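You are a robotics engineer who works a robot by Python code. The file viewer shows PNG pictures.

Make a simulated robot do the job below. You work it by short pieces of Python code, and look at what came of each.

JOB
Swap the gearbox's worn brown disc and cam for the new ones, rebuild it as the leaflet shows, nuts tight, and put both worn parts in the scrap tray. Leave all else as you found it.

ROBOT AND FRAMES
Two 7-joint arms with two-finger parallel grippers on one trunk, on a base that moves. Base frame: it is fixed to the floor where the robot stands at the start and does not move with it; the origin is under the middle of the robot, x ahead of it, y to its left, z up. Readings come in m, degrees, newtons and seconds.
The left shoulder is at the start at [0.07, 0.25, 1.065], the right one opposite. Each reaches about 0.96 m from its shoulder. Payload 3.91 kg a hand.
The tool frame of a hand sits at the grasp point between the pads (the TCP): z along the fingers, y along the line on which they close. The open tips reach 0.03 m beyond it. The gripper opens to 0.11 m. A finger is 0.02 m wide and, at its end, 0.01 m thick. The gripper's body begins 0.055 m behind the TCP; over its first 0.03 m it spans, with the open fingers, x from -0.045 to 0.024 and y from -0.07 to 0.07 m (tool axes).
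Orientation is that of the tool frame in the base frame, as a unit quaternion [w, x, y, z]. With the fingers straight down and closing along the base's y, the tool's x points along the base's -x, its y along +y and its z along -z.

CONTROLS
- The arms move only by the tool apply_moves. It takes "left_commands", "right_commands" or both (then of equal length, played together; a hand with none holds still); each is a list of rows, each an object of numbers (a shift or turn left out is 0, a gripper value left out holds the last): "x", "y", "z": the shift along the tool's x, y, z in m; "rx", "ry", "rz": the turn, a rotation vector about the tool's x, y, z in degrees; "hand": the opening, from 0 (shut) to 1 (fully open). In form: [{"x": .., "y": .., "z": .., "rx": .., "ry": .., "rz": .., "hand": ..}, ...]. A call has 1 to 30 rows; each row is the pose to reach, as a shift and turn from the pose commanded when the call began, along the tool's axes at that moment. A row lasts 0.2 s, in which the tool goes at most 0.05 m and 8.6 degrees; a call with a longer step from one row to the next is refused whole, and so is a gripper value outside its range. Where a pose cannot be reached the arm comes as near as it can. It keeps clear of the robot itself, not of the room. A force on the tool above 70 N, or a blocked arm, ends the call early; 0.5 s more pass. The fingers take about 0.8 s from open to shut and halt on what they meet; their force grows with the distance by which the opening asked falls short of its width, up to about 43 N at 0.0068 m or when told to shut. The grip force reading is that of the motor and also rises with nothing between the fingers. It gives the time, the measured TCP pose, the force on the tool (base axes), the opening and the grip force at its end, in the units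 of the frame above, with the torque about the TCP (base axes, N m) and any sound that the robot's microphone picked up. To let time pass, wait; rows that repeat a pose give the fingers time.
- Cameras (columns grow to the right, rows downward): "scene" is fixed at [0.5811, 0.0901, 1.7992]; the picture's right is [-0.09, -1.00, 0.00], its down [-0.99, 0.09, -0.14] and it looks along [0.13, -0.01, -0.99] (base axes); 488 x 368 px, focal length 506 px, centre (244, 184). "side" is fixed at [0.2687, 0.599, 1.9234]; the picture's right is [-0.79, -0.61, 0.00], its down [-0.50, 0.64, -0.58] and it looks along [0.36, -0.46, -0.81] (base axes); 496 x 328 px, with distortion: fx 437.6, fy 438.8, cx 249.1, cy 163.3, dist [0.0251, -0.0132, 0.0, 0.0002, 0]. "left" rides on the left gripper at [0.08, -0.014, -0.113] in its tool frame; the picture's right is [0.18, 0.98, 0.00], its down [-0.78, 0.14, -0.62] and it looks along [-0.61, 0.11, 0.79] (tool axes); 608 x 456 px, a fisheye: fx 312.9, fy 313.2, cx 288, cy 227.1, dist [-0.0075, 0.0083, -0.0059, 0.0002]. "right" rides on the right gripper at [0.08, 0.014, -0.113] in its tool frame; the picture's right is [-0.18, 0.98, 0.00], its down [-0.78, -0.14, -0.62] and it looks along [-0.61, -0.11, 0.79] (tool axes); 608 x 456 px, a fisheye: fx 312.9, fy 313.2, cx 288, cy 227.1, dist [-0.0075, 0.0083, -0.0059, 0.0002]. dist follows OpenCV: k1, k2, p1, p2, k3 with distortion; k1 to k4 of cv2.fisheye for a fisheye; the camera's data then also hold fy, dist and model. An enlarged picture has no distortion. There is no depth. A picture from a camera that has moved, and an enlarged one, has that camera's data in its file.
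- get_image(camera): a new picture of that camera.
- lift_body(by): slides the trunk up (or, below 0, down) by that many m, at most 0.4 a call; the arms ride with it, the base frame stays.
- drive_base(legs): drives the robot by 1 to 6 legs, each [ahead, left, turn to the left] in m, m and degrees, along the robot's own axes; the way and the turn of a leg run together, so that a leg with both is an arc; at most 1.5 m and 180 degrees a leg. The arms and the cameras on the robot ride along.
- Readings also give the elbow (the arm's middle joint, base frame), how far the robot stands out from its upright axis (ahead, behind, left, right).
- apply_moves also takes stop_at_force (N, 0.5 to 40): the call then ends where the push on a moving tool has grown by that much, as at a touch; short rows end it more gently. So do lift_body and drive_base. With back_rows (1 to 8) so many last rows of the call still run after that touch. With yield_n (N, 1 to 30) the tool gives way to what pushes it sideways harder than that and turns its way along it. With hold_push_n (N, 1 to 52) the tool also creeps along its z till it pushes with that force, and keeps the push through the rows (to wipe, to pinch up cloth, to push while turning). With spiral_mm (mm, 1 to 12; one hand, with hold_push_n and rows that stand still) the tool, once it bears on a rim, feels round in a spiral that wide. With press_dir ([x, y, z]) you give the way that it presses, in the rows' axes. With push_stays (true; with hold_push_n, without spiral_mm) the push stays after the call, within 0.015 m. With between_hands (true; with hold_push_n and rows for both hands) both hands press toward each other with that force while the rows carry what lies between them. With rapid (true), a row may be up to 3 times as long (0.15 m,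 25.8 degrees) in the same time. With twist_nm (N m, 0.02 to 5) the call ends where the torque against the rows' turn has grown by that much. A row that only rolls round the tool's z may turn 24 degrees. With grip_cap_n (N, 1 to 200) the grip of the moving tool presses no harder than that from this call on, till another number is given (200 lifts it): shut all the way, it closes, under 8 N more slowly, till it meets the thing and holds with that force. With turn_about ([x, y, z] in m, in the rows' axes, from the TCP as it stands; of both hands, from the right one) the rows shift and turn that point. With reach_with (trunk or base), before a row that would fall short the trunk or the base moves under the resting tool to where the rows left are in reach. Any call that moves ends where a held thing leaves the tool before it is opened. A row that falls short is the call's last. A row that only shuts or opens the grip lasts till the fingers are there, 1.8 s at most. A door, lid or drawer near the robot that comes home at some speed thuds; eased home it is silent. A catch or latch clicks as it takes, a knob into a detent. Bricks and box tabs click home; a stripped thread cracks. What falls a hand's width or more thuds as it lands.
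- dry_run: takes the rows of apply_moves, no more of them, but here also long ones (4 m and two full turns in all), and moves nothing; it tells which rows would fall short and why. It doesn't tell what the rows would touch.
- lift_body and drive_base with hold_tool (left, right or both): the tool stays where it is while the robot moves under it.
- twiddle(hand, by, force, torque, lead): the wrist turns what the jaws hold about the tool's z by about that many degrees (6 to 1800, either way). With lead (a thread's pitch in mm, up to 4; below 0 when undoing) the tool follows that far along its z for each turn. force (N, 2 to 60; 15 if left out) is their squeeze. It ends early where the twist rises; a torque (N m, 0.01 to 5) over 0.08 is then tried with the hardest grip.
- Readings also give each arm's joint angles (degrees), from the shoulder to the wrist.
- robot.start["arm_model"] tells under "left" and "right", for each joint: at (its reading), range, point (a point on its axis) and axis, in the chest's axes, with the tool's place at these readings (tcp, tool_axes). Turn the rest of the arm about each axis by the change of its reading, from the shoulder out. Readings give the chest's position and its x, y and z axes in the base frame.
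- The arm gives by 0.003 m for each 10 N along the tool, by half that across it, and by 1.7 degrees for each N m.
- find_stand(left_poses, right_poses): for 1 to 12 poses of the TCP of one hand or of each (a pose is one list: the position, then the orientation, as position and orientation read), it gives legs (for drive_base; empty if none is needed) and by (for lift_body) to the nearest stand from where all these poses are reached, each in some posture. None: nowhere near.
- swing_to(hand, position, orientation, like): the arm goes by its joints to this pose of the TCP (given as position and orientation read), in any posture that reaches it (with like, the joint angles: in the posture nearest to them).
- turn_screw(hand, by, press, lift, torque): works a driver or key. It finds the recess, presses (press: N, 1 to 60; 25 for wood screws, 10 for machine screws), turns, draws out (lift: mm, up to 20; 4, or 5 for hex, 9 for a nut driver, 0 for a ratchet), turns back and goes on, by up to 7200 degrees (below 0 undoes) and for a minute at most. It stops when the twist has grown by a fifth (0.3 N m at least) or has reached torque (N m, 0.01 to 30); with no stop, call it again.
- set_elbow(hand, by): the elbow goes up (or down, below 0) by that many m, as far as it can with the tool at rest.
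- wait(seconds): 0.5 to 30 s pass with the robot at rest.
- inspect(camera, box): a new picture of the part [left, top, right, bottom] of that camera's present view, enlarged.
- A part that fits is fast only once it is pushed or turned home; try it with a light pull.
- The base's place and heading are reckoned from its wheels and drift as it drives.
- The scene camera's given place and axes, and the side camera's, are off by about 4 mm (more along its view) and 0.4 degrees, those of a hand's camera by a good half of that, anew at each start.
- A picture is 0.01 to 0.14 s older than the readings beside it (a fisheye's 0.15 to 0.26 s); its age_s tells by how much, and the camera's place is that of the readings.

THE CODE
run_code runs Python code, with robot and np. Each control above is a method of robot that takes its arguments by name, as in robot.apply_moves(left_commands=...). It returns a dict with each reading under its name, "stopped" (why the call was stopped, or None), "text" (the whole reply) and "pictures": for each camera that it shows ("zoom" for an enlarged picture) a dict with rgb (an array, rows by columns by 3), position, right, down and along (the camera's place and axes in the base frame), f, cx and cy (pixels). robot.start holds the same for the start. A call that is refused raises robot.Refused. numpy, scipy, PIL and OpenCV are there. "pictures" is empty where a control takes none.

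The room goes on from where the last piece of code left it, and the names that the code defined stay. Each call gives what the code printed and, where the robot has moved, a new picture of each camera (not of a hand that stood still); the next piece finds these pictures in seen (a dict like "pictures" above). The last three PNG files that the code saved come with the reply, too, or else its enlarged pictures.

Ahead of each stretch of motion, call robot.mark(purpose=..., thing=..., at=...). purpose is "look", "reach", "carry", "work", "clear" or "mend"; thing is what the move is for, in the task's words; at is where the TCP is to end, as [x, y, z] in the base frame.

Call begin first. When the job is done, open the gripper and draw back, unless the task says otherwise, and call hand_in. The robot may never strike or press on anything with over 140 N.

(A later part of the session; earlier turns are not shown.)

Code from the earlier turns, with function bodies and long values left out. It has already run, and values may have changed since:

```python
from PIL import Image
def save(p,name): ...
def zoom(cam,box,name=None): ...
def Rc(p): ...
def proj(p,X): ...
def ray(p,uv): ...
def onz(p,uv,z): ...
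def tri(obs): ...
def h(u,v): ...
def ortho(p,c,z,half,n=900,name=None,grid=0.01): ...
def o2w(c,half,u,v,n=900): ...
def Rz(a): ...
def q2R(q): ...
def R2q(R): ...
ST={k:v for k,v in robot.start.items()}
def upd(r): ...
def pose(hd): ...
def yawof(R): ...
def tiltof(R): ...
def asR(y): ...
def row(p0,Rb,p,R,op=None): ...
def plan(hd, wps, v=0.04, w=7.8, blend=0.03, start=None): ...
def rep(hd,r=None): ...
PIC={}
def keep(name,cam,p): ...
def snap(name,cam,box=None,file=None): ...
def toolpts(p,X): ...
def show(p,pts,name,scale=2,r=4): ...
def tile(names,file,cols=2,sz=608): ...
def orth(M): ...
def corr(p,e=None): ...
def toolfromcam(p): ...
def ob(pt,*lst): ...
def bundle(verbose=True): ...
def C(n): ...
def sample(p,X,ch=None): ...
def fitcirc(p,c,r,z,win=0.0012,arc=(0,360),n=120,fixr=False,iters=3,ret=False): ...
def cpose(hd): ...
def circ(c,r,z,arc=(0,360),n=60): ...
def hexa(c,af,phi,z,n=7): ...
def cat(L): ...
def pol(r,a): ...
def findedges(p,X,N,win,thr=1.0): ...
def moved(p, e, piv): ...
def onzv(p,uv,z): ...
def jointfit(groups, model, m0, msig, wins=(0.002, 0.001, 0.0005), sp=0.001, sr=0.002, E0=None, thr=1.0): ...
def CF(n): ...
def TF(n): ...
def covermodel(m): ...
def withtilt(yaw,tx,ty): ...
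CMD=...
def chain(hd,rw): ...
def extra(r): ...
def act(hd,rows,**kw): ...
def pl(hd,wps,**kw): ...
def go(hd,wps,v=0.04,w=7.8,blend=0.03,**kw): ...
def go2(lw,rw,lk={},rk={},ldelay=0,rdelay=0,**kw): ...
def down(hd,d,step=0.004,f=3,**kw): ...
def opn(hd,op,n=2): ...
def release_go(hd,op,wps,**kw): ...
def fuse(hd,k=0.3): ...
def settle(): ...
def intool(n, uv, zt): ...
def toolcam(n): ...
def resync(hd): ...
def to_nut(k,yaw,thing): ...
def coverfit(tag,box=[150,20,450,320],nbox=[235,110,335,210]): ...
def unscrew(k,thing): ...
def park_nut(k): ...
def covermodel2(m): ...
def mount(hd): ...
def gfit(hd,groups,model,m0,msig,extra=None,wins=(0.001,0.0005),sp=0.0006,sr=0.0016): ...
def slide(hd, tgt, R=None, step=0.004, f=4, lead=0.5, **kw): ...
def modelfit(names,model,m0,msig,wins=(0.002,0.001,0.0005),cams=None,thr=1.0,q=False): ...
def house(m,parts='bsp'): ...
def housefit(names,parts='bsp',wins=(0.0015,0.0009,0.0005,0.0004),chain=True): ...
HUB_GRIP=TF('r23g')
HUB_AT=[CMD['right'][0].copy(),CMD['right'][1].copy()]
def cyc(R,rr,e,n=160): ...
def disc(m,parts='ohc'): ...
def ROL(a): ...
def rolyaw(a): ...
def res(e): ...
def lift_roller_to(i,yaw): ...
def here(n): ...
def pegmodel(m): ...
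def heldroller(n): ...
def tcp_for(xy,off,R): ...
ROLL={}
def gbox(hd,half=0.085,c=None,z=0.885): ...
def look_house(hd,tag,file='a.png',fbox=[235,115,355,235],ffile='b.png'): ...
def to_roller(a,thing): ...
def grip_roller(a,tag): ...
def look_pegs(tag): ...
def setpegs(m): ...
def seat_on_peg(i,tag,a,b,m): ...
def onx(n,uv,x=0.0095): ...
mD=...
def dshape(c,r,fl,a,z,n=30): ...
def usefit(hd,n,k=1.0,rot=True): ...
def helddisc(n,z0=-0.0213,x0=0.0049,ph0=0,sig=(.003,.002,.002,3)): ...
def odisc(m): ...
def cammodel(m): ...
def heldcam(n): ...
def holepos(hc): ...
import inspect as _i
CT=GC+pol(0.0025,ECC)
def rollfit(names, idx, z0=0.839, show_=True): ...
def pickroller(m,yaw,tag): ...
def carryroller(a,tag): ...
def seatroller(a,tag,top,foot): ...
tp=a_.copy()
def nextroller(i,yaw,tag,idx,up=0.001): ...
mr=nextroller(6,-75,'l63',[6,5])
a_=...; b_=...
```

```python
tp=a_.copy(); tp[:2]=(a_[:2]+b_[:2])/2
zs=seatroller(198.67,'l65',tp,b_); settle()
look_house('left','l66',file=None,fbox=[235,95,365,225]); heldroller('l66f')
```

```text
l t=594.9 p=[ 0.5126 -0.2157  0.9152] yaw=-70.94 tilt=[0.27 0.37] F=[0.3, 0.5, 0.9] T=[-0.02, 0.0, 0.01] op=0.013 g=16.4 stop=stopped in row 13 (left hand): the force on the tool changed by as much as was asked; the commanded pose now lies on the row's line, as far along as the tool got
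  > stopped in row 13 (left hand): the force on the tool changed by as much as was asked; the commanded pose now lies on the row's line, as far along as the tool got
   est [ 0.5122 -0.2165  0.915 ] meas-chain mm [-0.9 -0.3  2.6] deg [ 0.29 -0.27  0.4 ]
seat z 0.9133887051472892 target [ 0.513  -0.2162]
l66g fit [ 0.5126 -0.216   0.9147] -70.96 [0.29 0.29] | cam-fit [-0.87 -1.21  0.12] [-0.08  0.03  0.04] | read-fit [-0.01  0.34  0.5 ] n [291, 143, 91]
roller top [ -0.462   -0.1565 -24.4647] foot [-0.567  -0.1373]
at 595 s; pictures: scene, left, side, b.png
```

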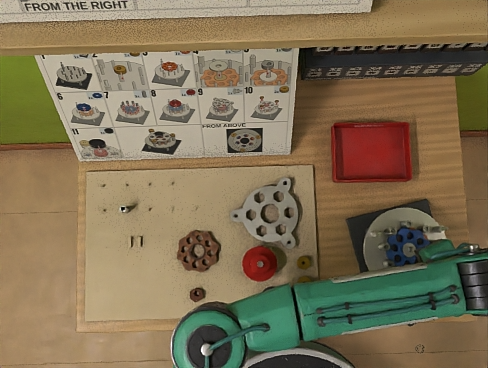

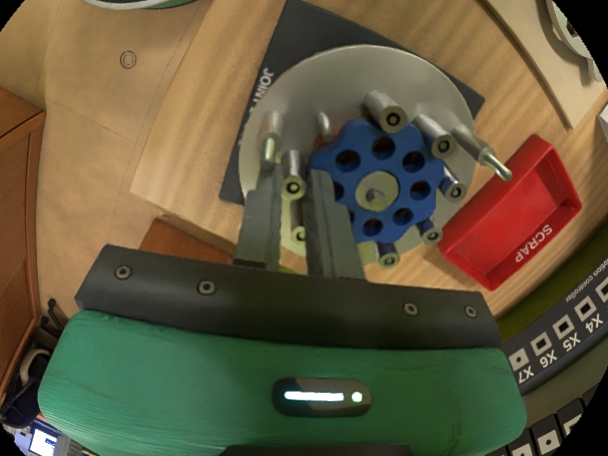

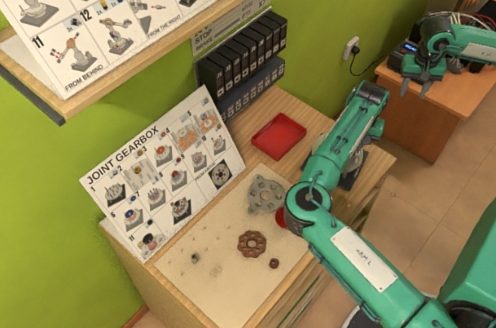

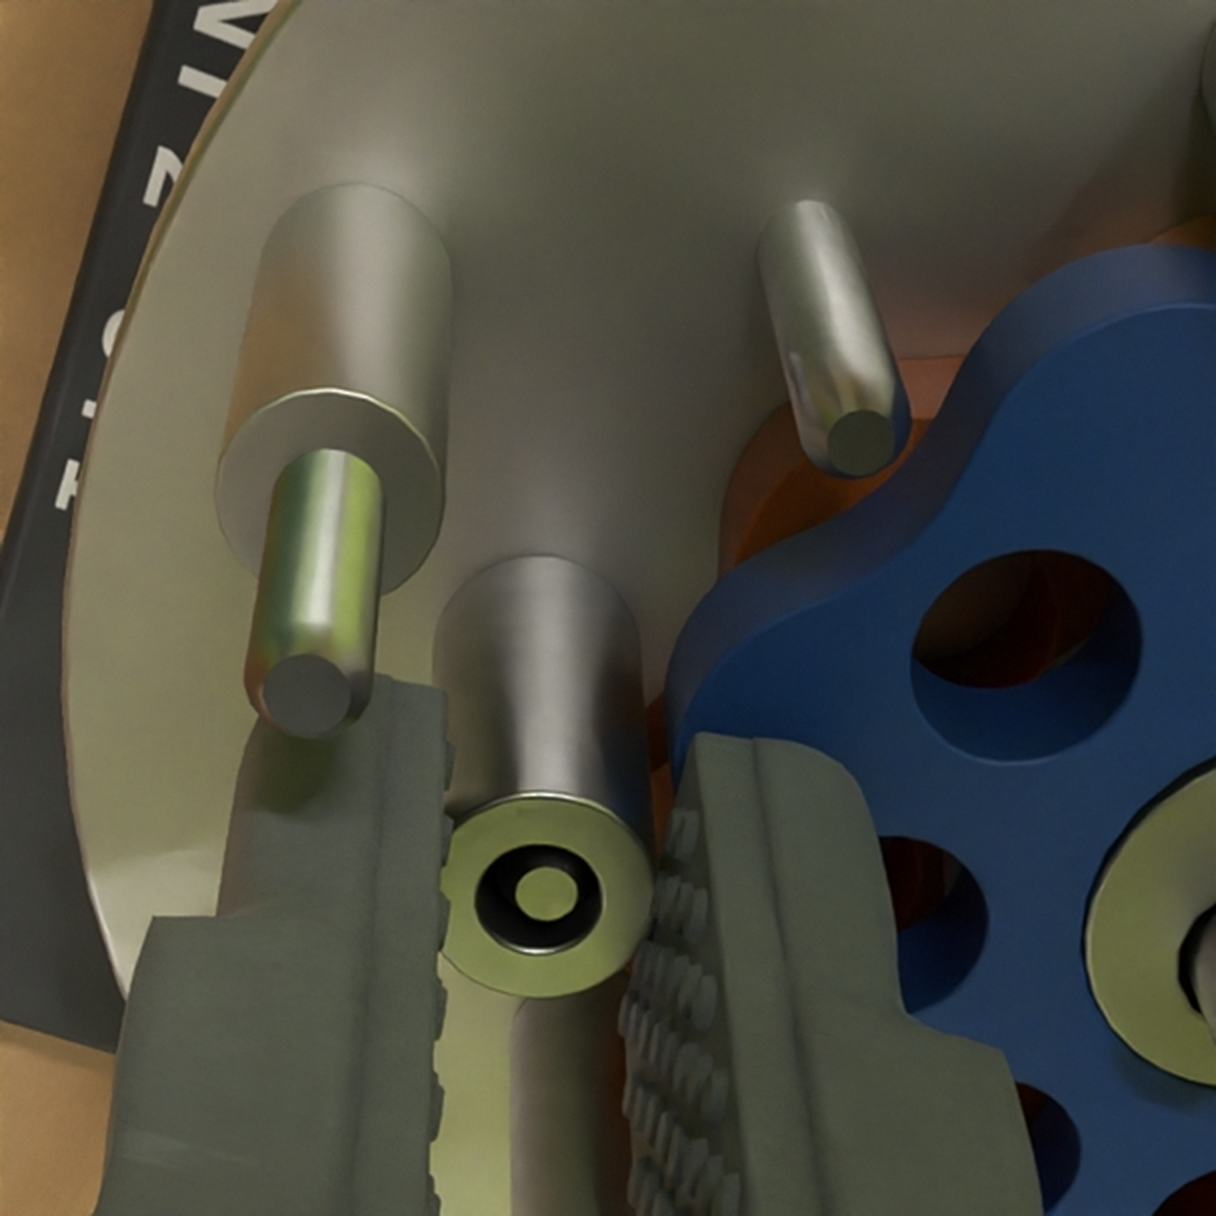

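```python
mr=nextroller(5,-85,'l67',[5],up=0.0); print(CMD['left'][0])
snap('s67','scene',[350,205,465,295],'c.png')
```

```text
l t=596.1 p=[ 0.5115 -0.2179  0.9149] yaw=-70.94 tilt=[0.11 0.35] F=[0.6, -0.6, -0.5] T=[0.0, 0.0, -0.03] op=0.0237 g=0.2 stop=None
   est [ 0.512  -0.2167  0.9148] meas-chain mm [-0.6 -0.9 -0.6] deg [0.23 0.04 0.24]
l t=601.2 p=[0.6815 0.3169 0.8831] yaw=-85.22 tilt=[ 0.01 -0.32] F=[0.0, -0.7, -0.8] T=[-0.01, 0.01, 0.0] op=0.0258 g=0.2 stop=None
   est [0.6807 0.3174 0.8832] meas-chain mm [ 0.5 -1.2 -0.4] deg [-0.3   0.02 -0.24]
  fit [0.6794 0.3181 0.8386] n 80 inl 73
[0.6807 0.3174 0.8832]
at 602 s; pictures: scene, left, side, b.png, c.png
```

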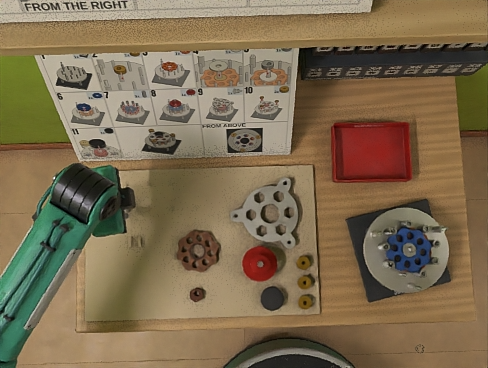

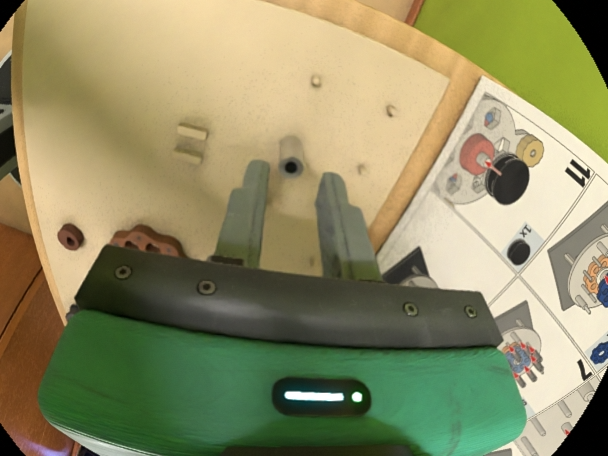

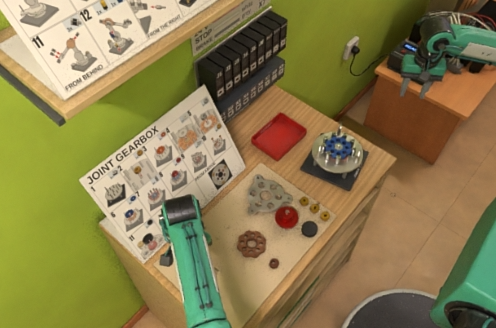

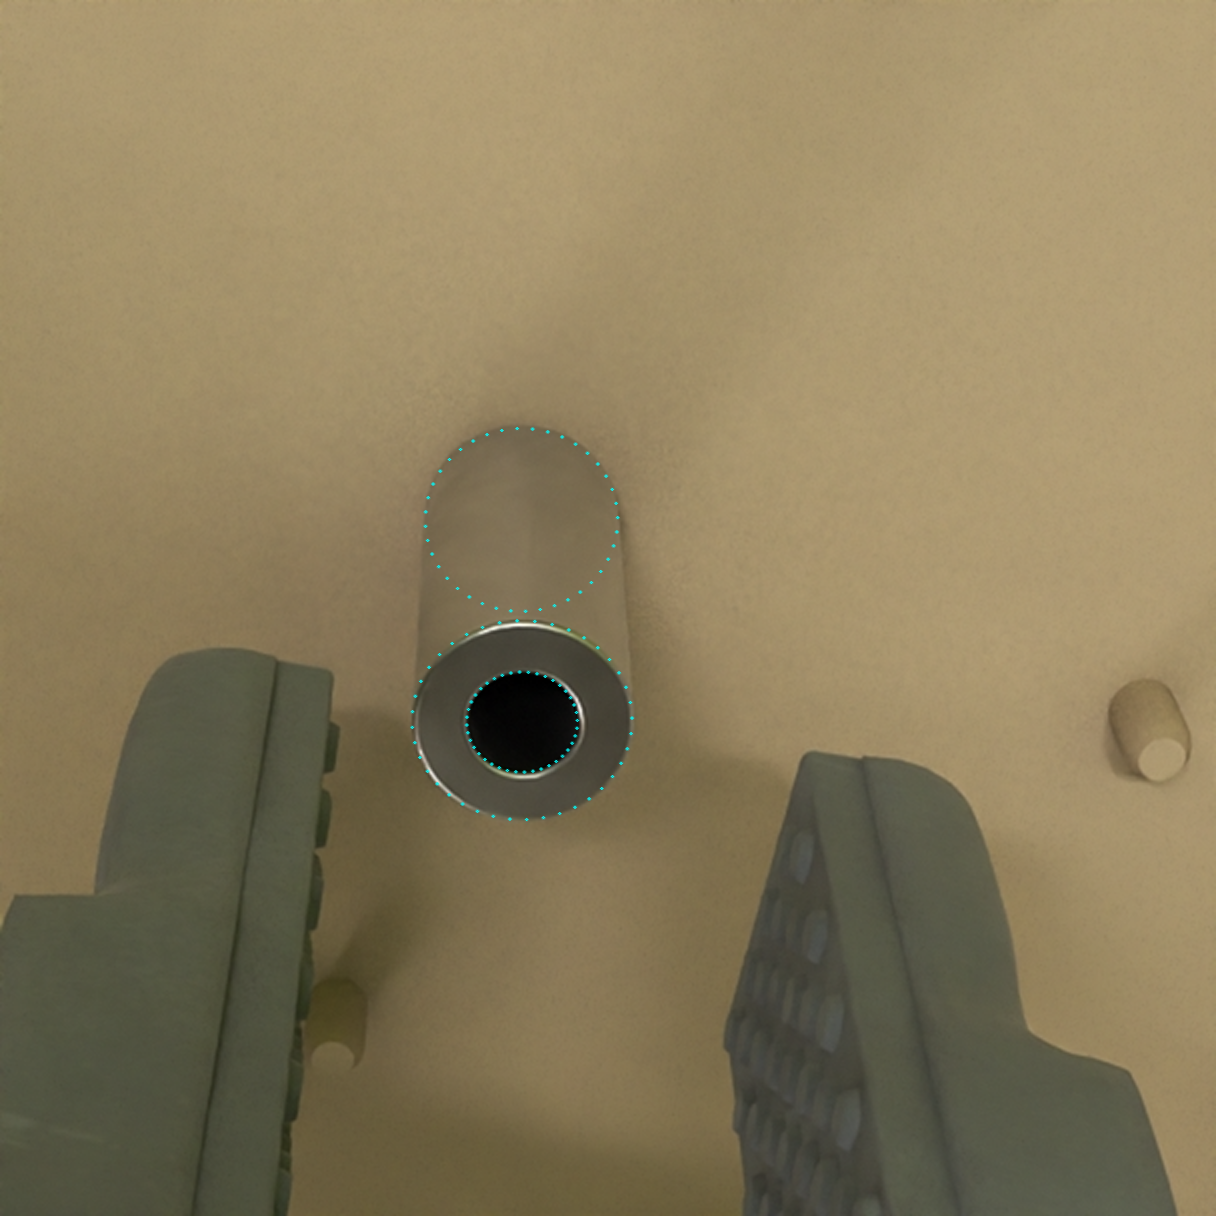

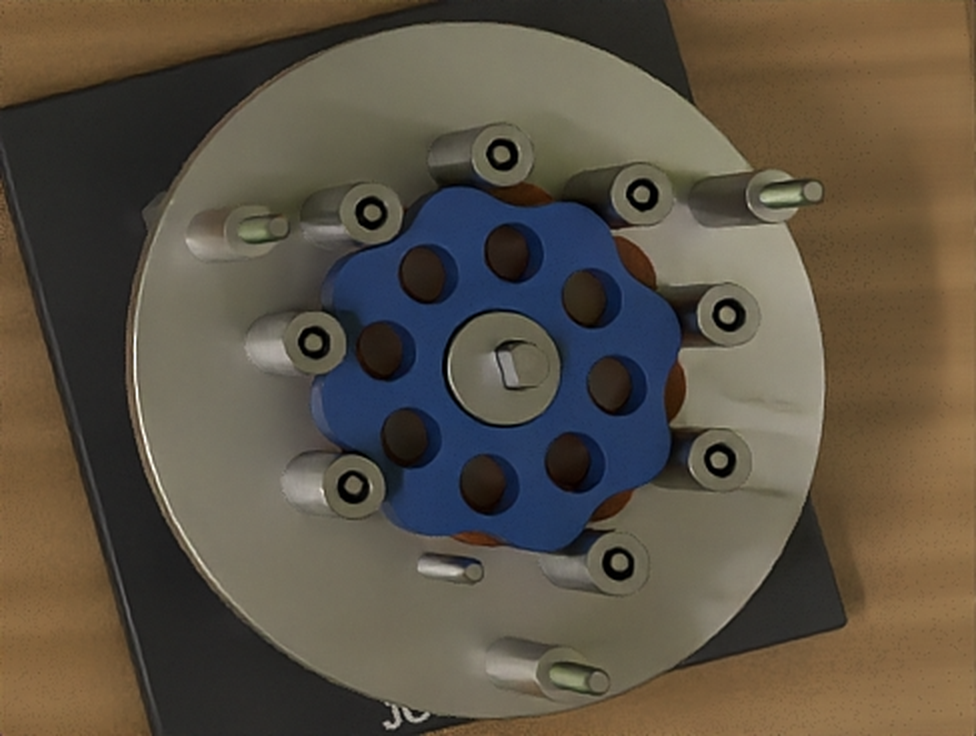

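```python
cp=CF('l67f')['position']; P=np.array(mr); P2=P+(cp-P)*(0.8394-P[2])/(cp[2]-P[2]); print(P2)
pickroller(P2,-85,'l68')
if 0.011<ST['left_opening']<0.0145:
    a_,b_=carryroller(158.67,'l69'); print(ROL(158.67))
```

```text
[0.6793 0.3185 0.8394]
l t=602.7 p=[0.6807 0.3189 0.863 ] yaw=-85.22 tilt=[ 0.01 -0.32] F=[0.1, -0.6, -0.1] T=[0.0, 0.01, 0.01] op=0.0258 g=0.0 stop=None
   est [0.6796 0.3187 0.8634] meas-chain mm [ 1.1 -0.1 -0.9] deg [-0.36 -0.   -0.2 ]
l t=603.6 p=[0.6805 0.3185 0.8632] yaw=-84.89 tilt=[-0.01  0.32] F=[-0.1, -0.1, 0.1] T=[0.0, -0.04, -0.02] op=0.0123 g=12.7 stop=None
   est [0.6799 0.3187 0.8631] meas-chain mm [ 0.8  0.1 -1. ] deg [0.39 0.08 0.18]
l t=608.6 p=[ 0.5145 -0.1837  0.9493] yaw=-111.35 tilt=[ 0.06 -0.09] F=[0.5, 0.4, -0.4] T=[0.0, -0.02, -0.01] op=0.0122 g=14.9 stop=None
   est [ 0.5138 -0.1842  0.9501] meas-chain mm [ 0.5  0.5 -1.4] deg [-0.15 -0.07  0.04]
l69g fit [ 0.5144 -0.1842  0.9483] -111.29 [ 0.19 -0.12] | cam-fit [-0.7   0.34  0.47] [-0.07  0.12  0.05] | read-fit [0.04 0.53 0.92] n [315, 132, 91]
roller top [  0.4159  -0.0387 -23.3032] foot [ 0.4523 -0.0595]
[ 0.5136 -0.1843]
at 609 s; pictures: scene, left, side, b.png, a.png
```

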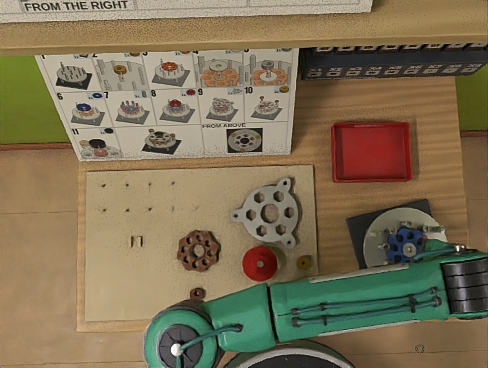

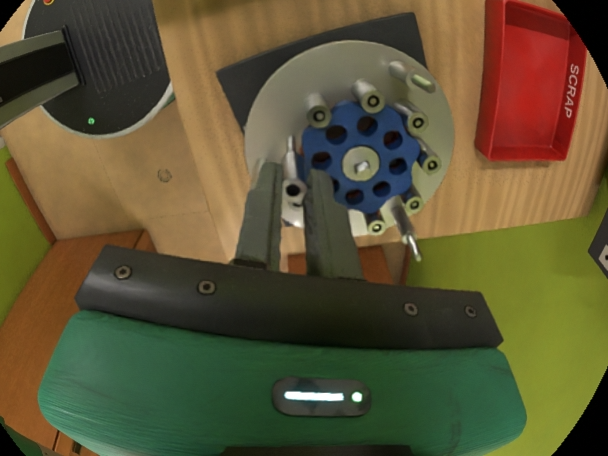

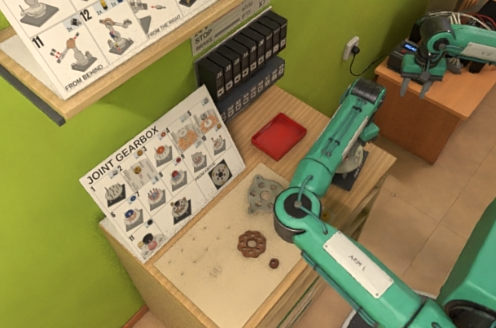

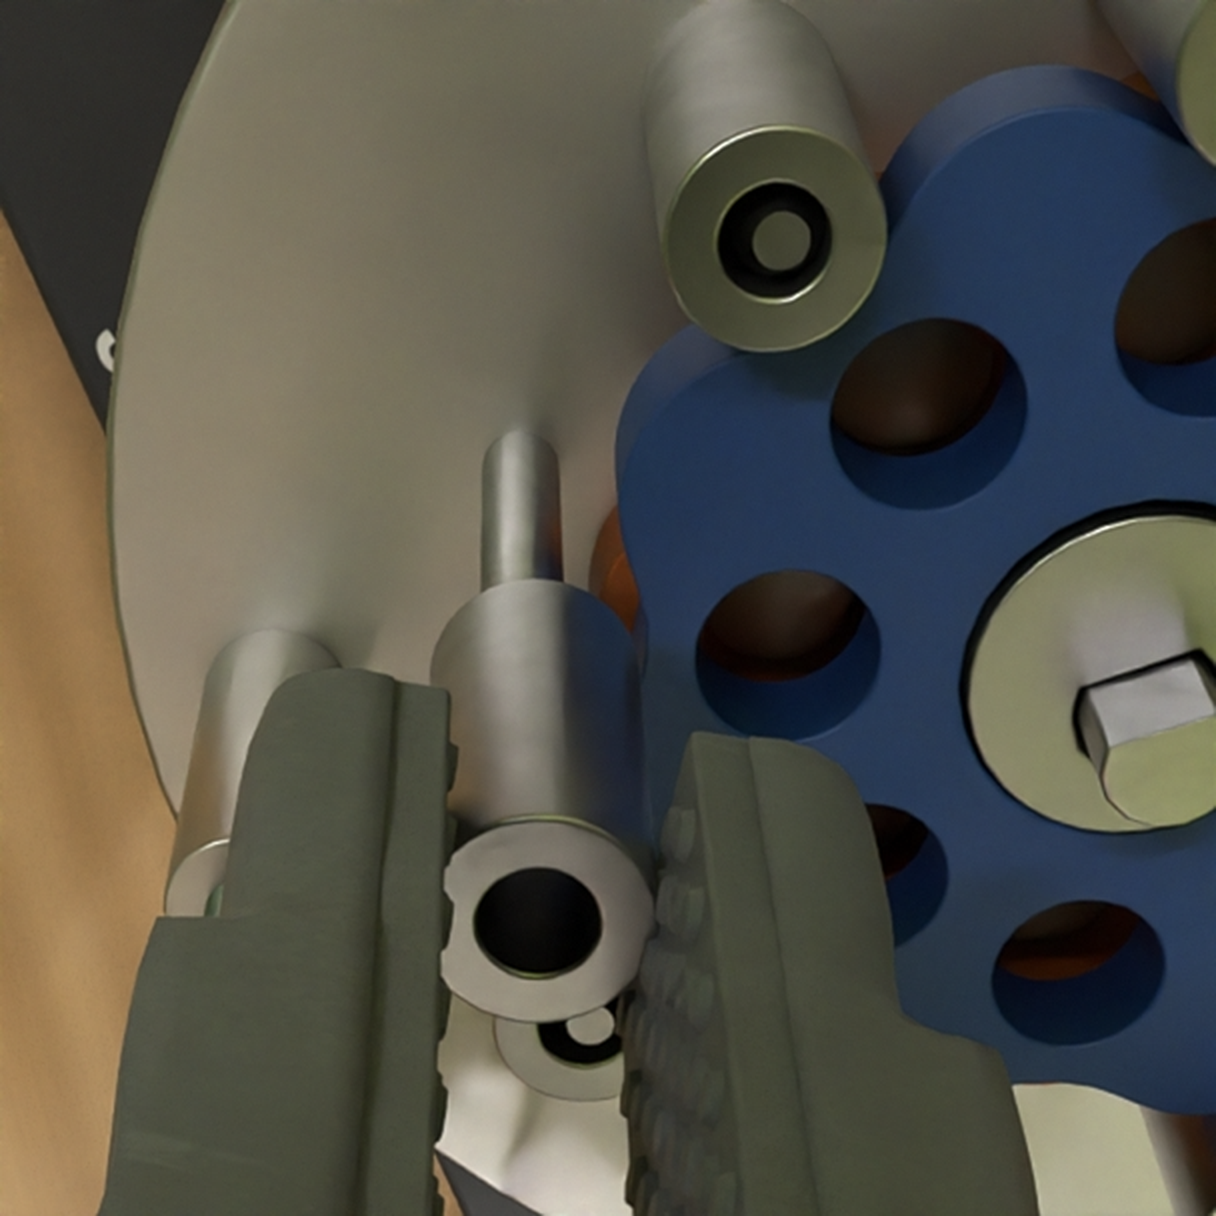

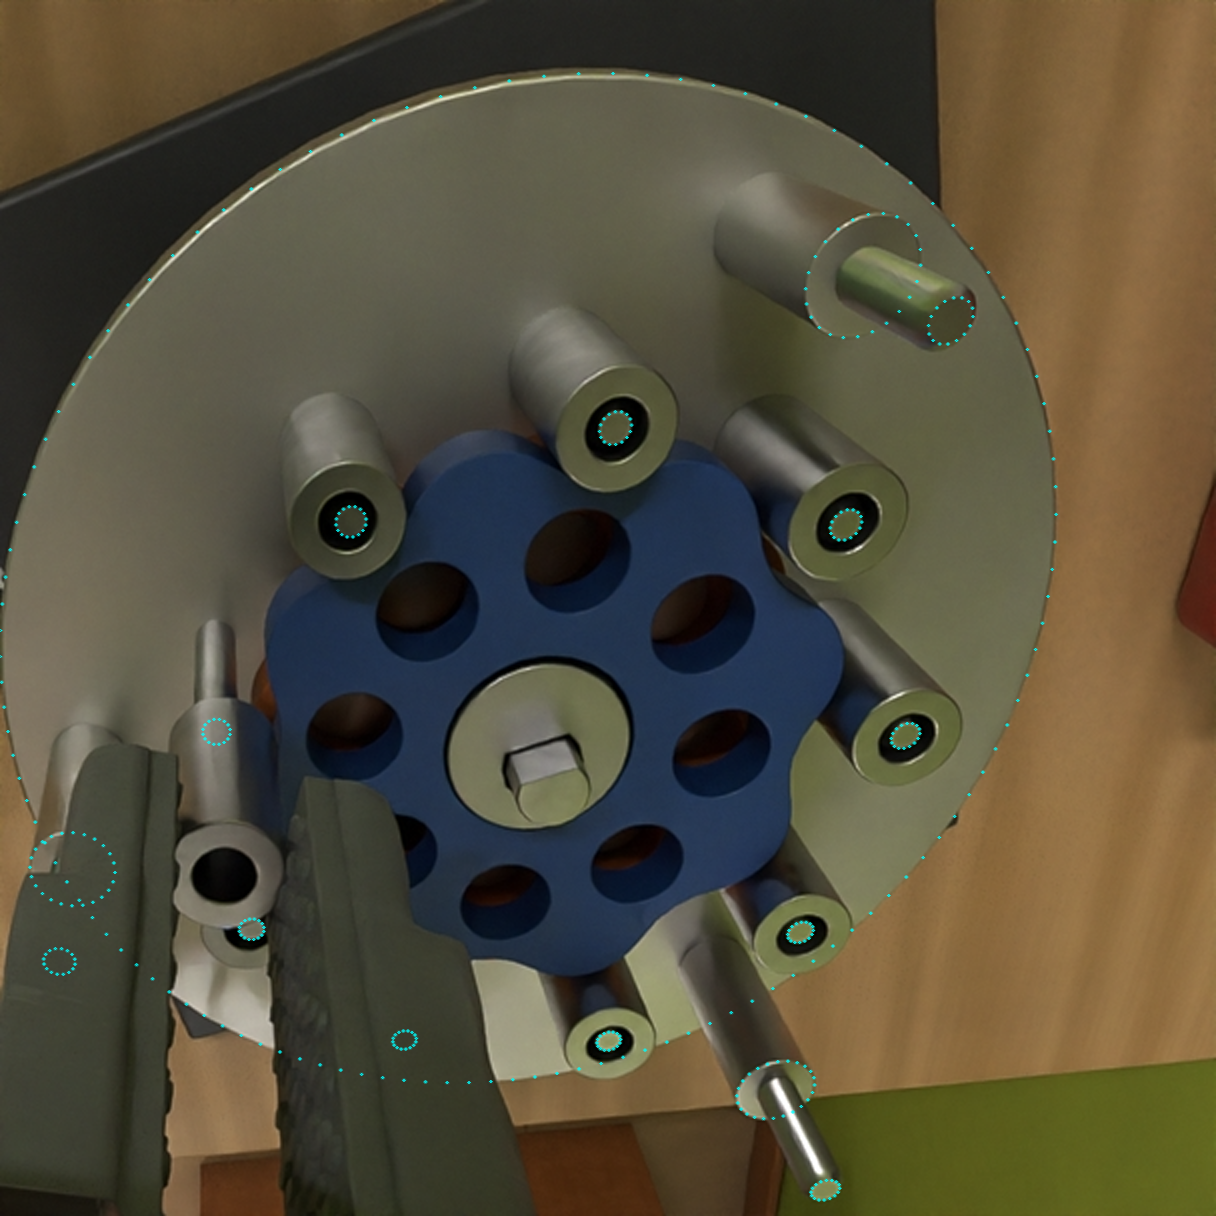

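```python
zs=seatroller(158.67,'l69',a_,b_); settle()
look_house('left','l70',file=None,fbox=[235,95,365,225]); heldroller('l70f')
for n in ['l57','l61','l65','l69']:
    mb=modelfit([n+'g',n+'d'],lambda m:disc(np.r_[m,mD[4:]]),[CT[0],CT[1],0.8824,98.7],[.002,.002,.0003,3],wins=(0.0015,0.0007,0.0004),thr=0.5)
```

```text
l t=612.1 p=[ 0.5133 -0.1844  0.9139] yaw=-111.35 tilt=[ 0.06 -0.09] F=[-0.1, 0.2, 0.0] T=[-0.04, 0.01, -0.01] op=0.0122 g=15.0 stop=None
   est [ 0.5136 -0.184   0.9124] meas-chain mm [-0.8 -0.1  1.7] deg [-0.11 -0.07  0.04]
seat z 0.9129031761764637 target [ 0.5138 -0.1839]
l70g fit [ 0.5136 -0.184   0.9132] -111.27 [ 0.16 -0.11] | cam-fit [-0.8   0.31  0.07] [-0.02  0.09  0.05] | read-fit [-0.29 -0.42  0.73] n [294, 148, 58]
roller top [  0.3647  -0.0292 -23.2068] foot [ 0.4794 -0.182 ]
  fit [ 0.5557 -0.1981  0.8825 98.8739] n 798 inl 697
  fit [ 0.5558 -0.1981  0.8825 98.9376] n 796 inl 706
  fit [ 0.5557 -0.1981  0.8825 98.9241] n 785 inl 681
  fit [ 0.5557 -0.1981  0.8824 98.9549] n 787 inl 635
at 613 s; pictures: scene, left, side, b.png
```

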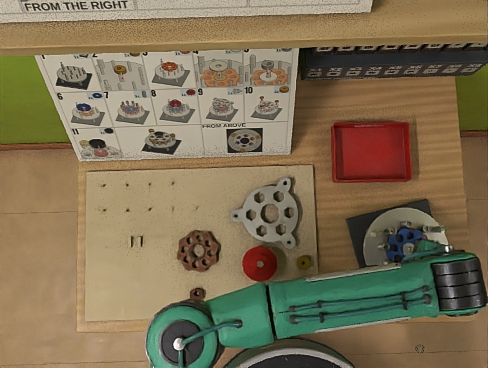

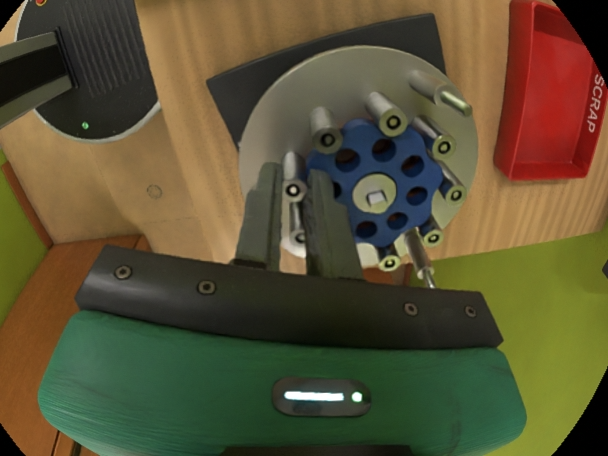

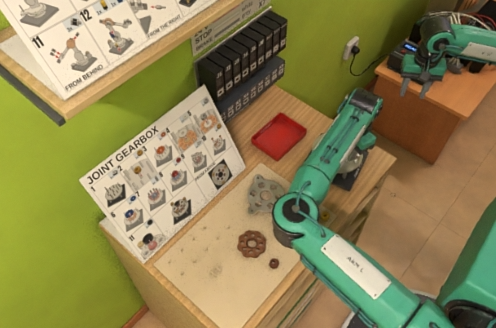

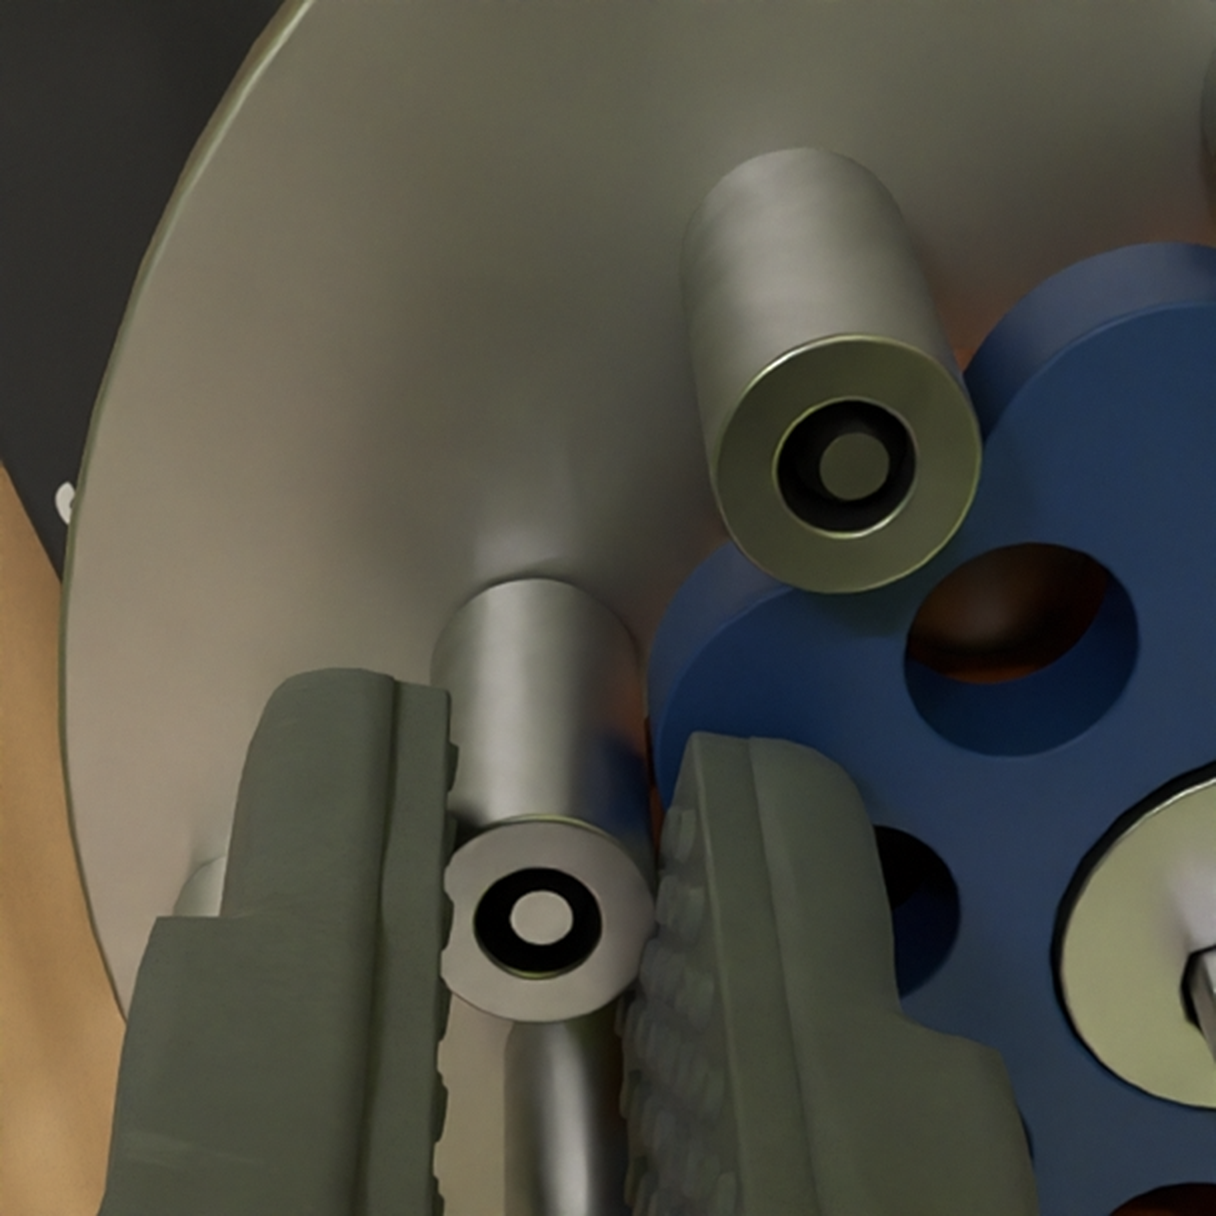

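```python
for n,f in (('r23n','a.png'),('r24n','b.png'),('r24g','c.png')):
    im=Image.fromarray(np.asarray(PIC[n]['rgb']).astype(np.uint8)); im.resize((im.width*2,im.height*2),Image.LANCZOS).save(f)
print([k for k in PIC if k.startswith('r2')]); print(HUB_AT,HUB_GRIP); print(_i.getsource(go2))
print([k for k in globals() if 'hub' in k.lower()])
```

```text
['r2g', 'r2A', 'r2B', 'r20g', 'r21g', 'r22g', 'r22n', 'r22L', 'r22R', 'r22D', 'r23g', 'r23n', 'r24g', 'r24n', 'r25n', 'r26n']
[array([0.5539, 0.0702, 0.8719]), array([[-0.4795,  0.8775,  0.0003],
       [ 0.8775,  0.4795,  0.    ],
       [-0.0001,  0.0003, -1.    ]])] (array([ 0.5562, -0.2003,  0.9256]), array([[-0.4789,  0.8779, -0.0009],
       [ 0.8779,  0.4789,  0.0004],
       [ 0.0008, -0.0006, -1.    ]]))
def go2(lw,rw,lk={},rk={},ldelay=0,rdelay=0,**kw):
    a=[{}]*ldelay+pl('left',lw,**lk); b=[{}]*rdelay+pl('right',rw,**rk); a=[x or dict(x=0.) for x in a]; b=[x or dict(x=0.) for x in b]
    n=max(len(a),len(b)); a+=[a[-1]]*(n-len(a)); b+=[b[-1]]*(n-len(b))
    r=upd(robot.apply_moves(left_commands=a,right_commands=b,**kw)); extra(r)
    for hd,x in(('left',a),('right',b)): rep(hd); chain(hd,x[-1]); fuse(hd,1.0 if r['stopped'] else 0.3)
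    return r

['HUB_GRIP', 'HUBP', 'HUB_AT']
at 613 s; pictures: a.png, b.png, c.png
```

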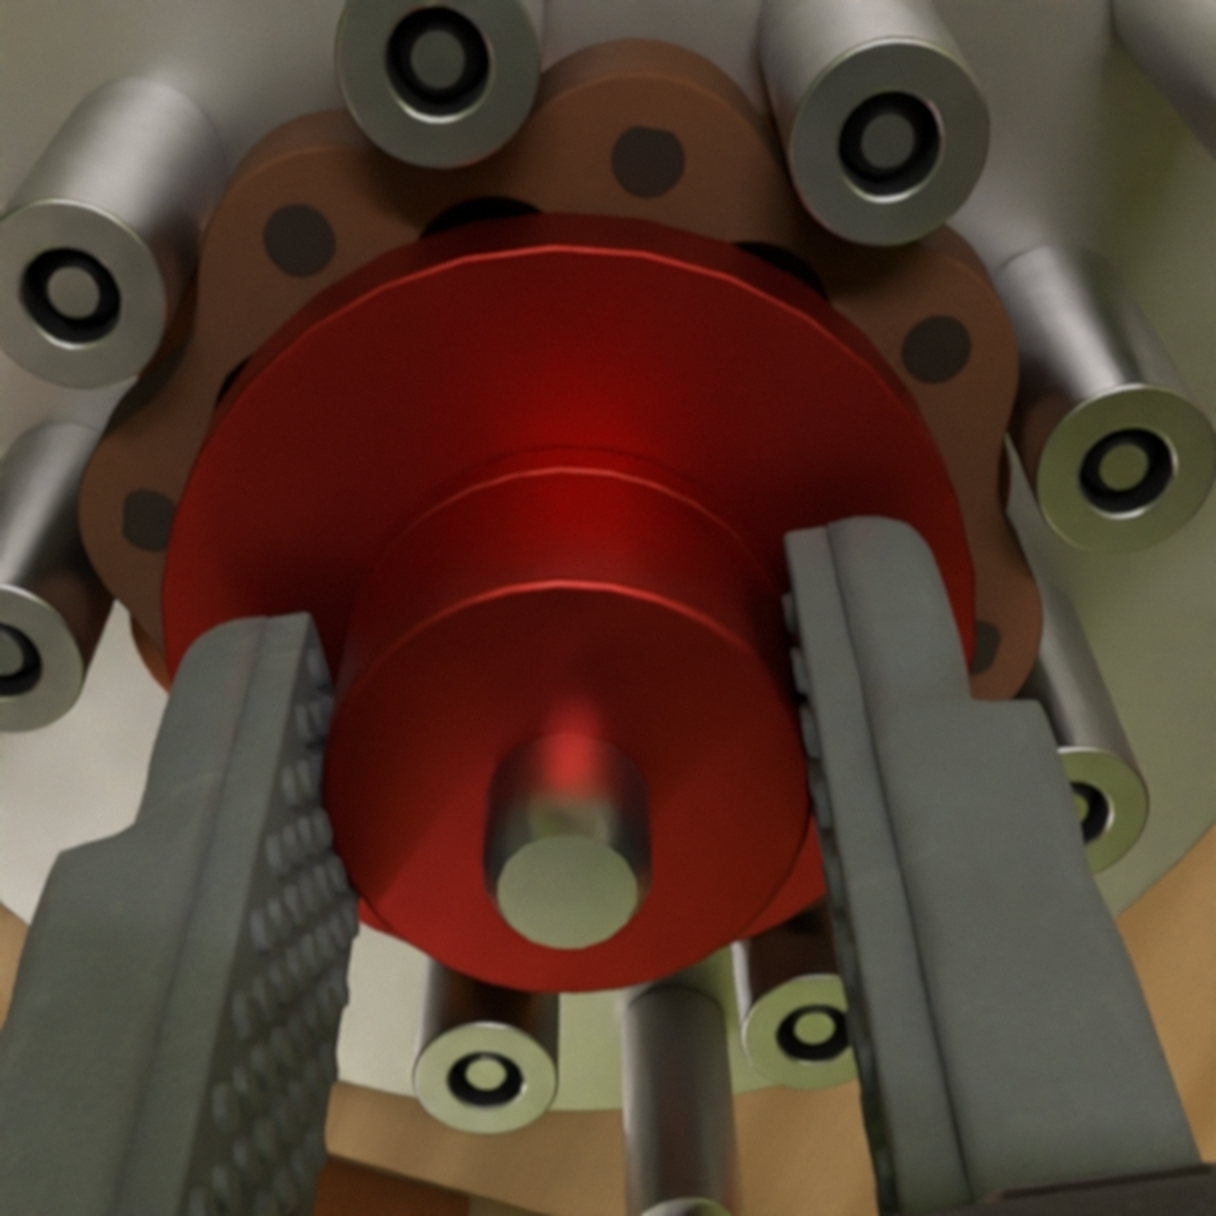

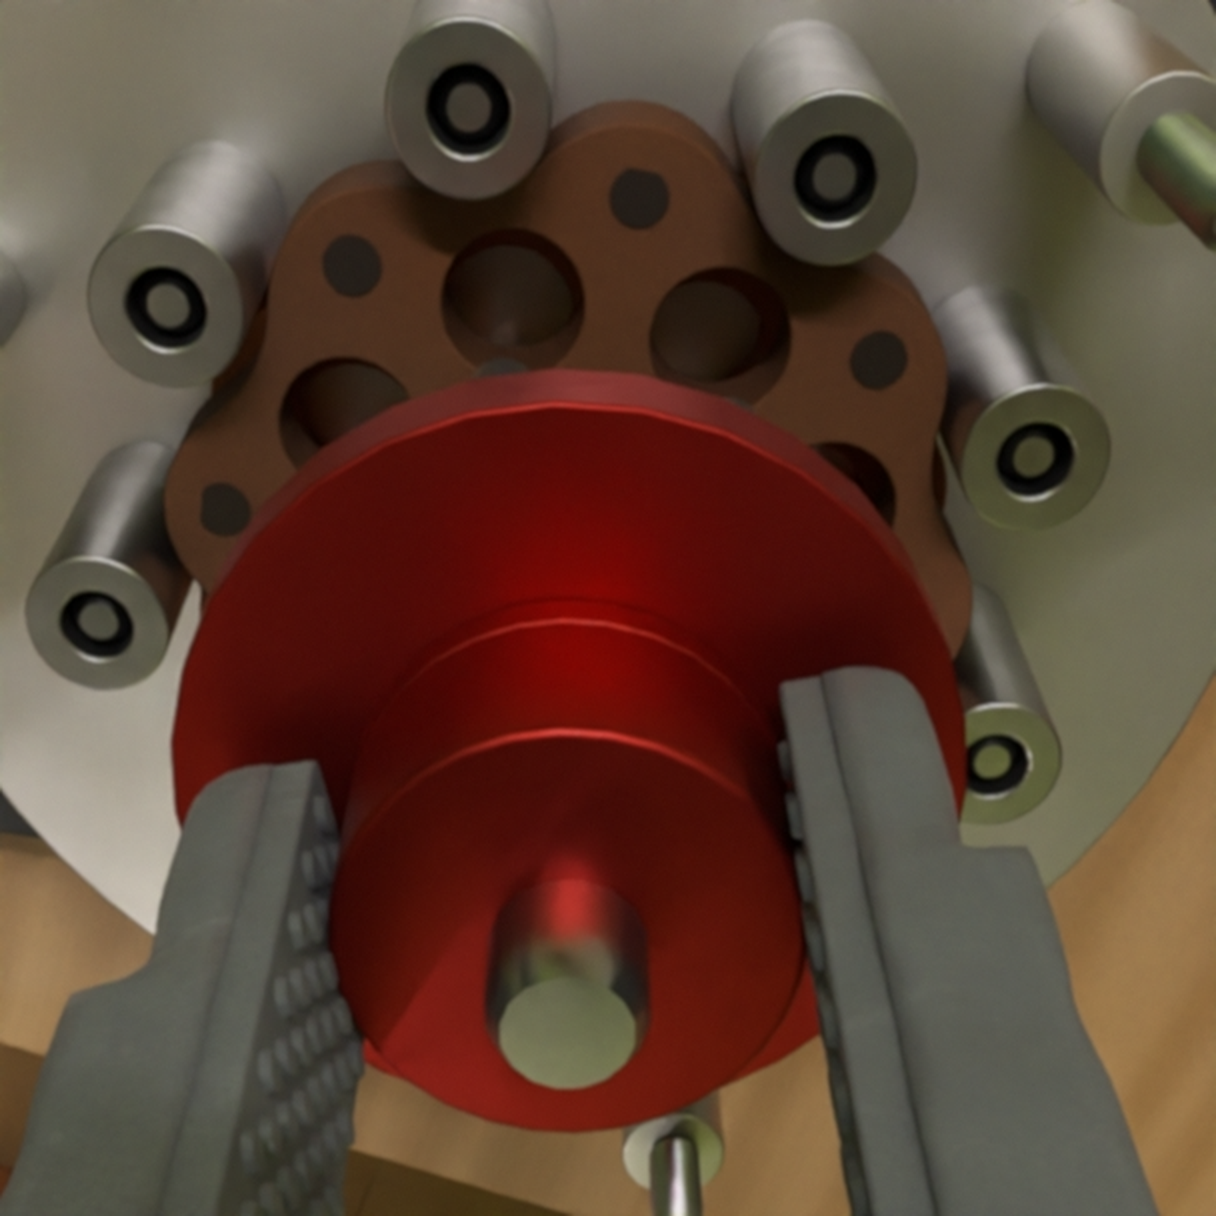

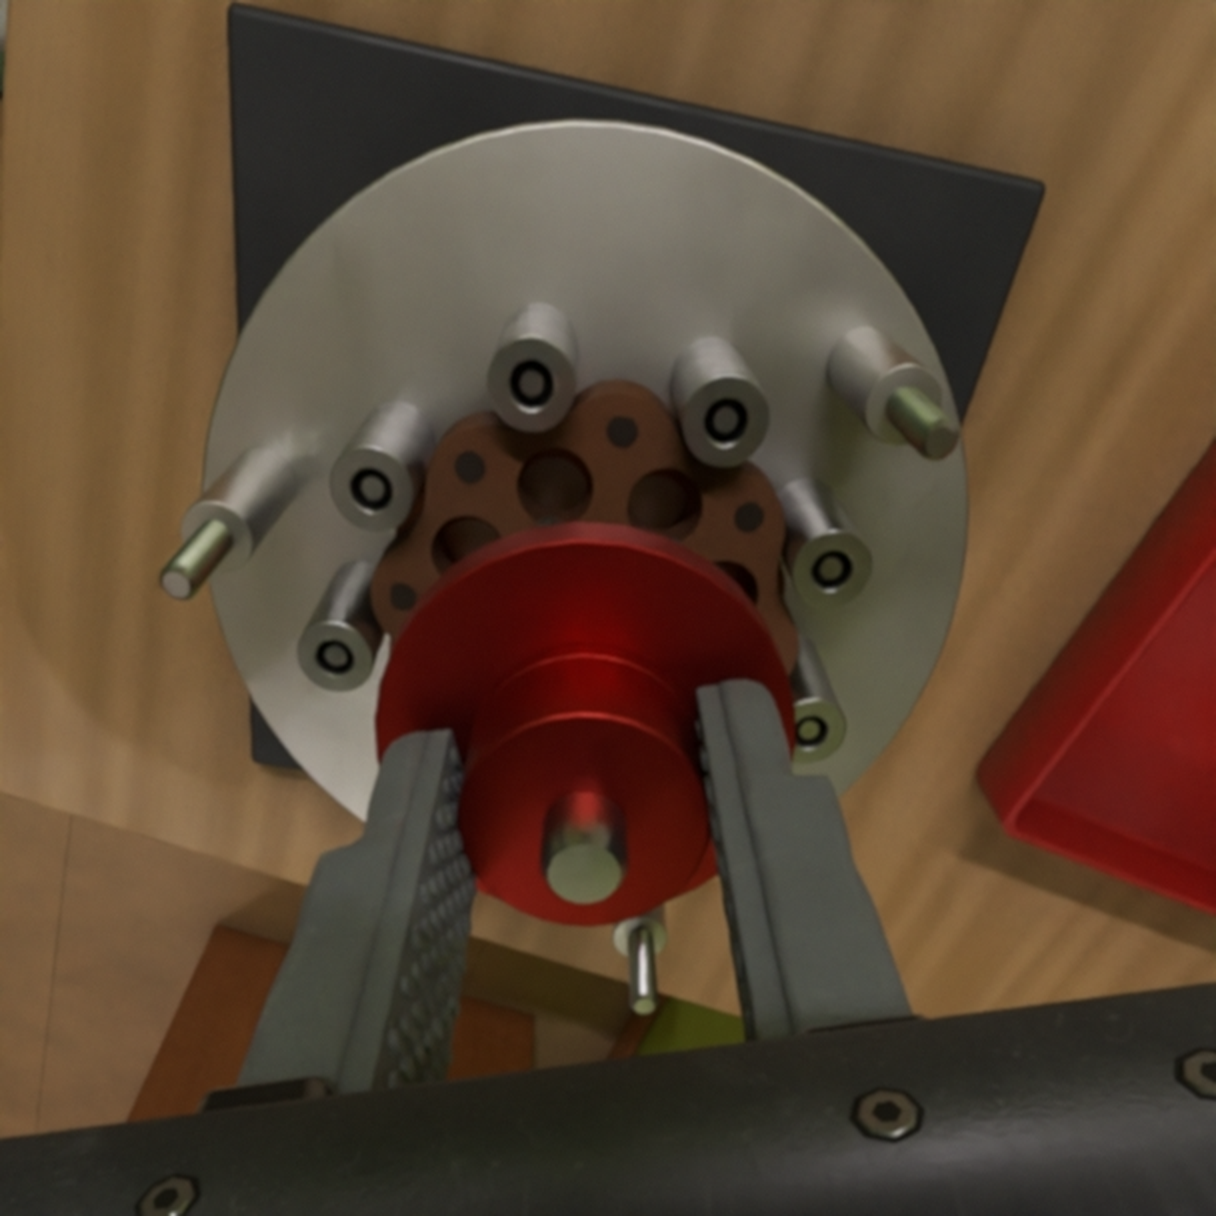

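```python
p,R=CMD['left']
robot.mark(purpose='clear',thing='roller',at=[0.47,0.43,1.0])
act('left',[dict(hand=0.022/0.11)])
p,R=CMD['left']; p=p.copy(); H=HUB_AT[0]
lw=[([p[0],p[1],0.945],R,0.022),([p[0],p[1],1.0],R,0.024),([0.47,0.43,1.0],-45,0.06)]
rw=[([H[0]-0.01,H[1]-0.08,0.99],-61.34,0.05),([H[0],H[1],0.96],-61.34,0.05),([H[0],H[1],0.905],-61.34,0.05)]
print(len(pl('left',lw)),len(pl('right',rw)))
robot.mark(purpose='reach',thing='red hub',at=[float(x) for x in H])
go2(lw,rw,rdelay=7); settle()
snap('r71n','right',[205,70,375,240],'a.png'); snap('s71','scene',[350,205,465,295],'c.png')
```

```text
l t=613.1 p=[ 0.5135 -0.1842  0.9139] yaw=-111.35 tilt=[-0.09 -0.06] F=[0.2, -0.5, 0.1] T=[0.0, 0.02, -0.03] op=0.0225 g=0.1 stop=None
   est [ 0.5135 -0.1839  0.9127] meas-chain mm [-0.3  0.1  1.1] deg [-0.03  0.07  0.03]
20 17
l t=619.1 p=[0.4697 0.429  1.0027] yaw=-44.77 tilt=[-0.26 -0.02] F=[0.1, 0.5, 0.2] T=[0.01, 0.0, 0.02] op=0.0602 g=0.0 stop=None
   est [0.4698 0.4298 1.0006] meas-chain mm [-0.6 -0.6  1.9] deg [0.   0.24 0.26]
r t=619.1 p=[0.5545 0.0686 0.9065] yaw=-61.44 tilt=[-0.06 -0.1 ] F=[-0.1, -0.1, -0.1] T=[0.02, -0.01, 0.01] op=0.05 g=0.0 stop=None
   est [0.5541 0.0699 0.9053] meas-chain mm [ 0.8 -0.9  1.1] deg [-0.15  0.05 -0.09]
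at 620 s; pictures: scene, right, left, side, a.png, c.png
```

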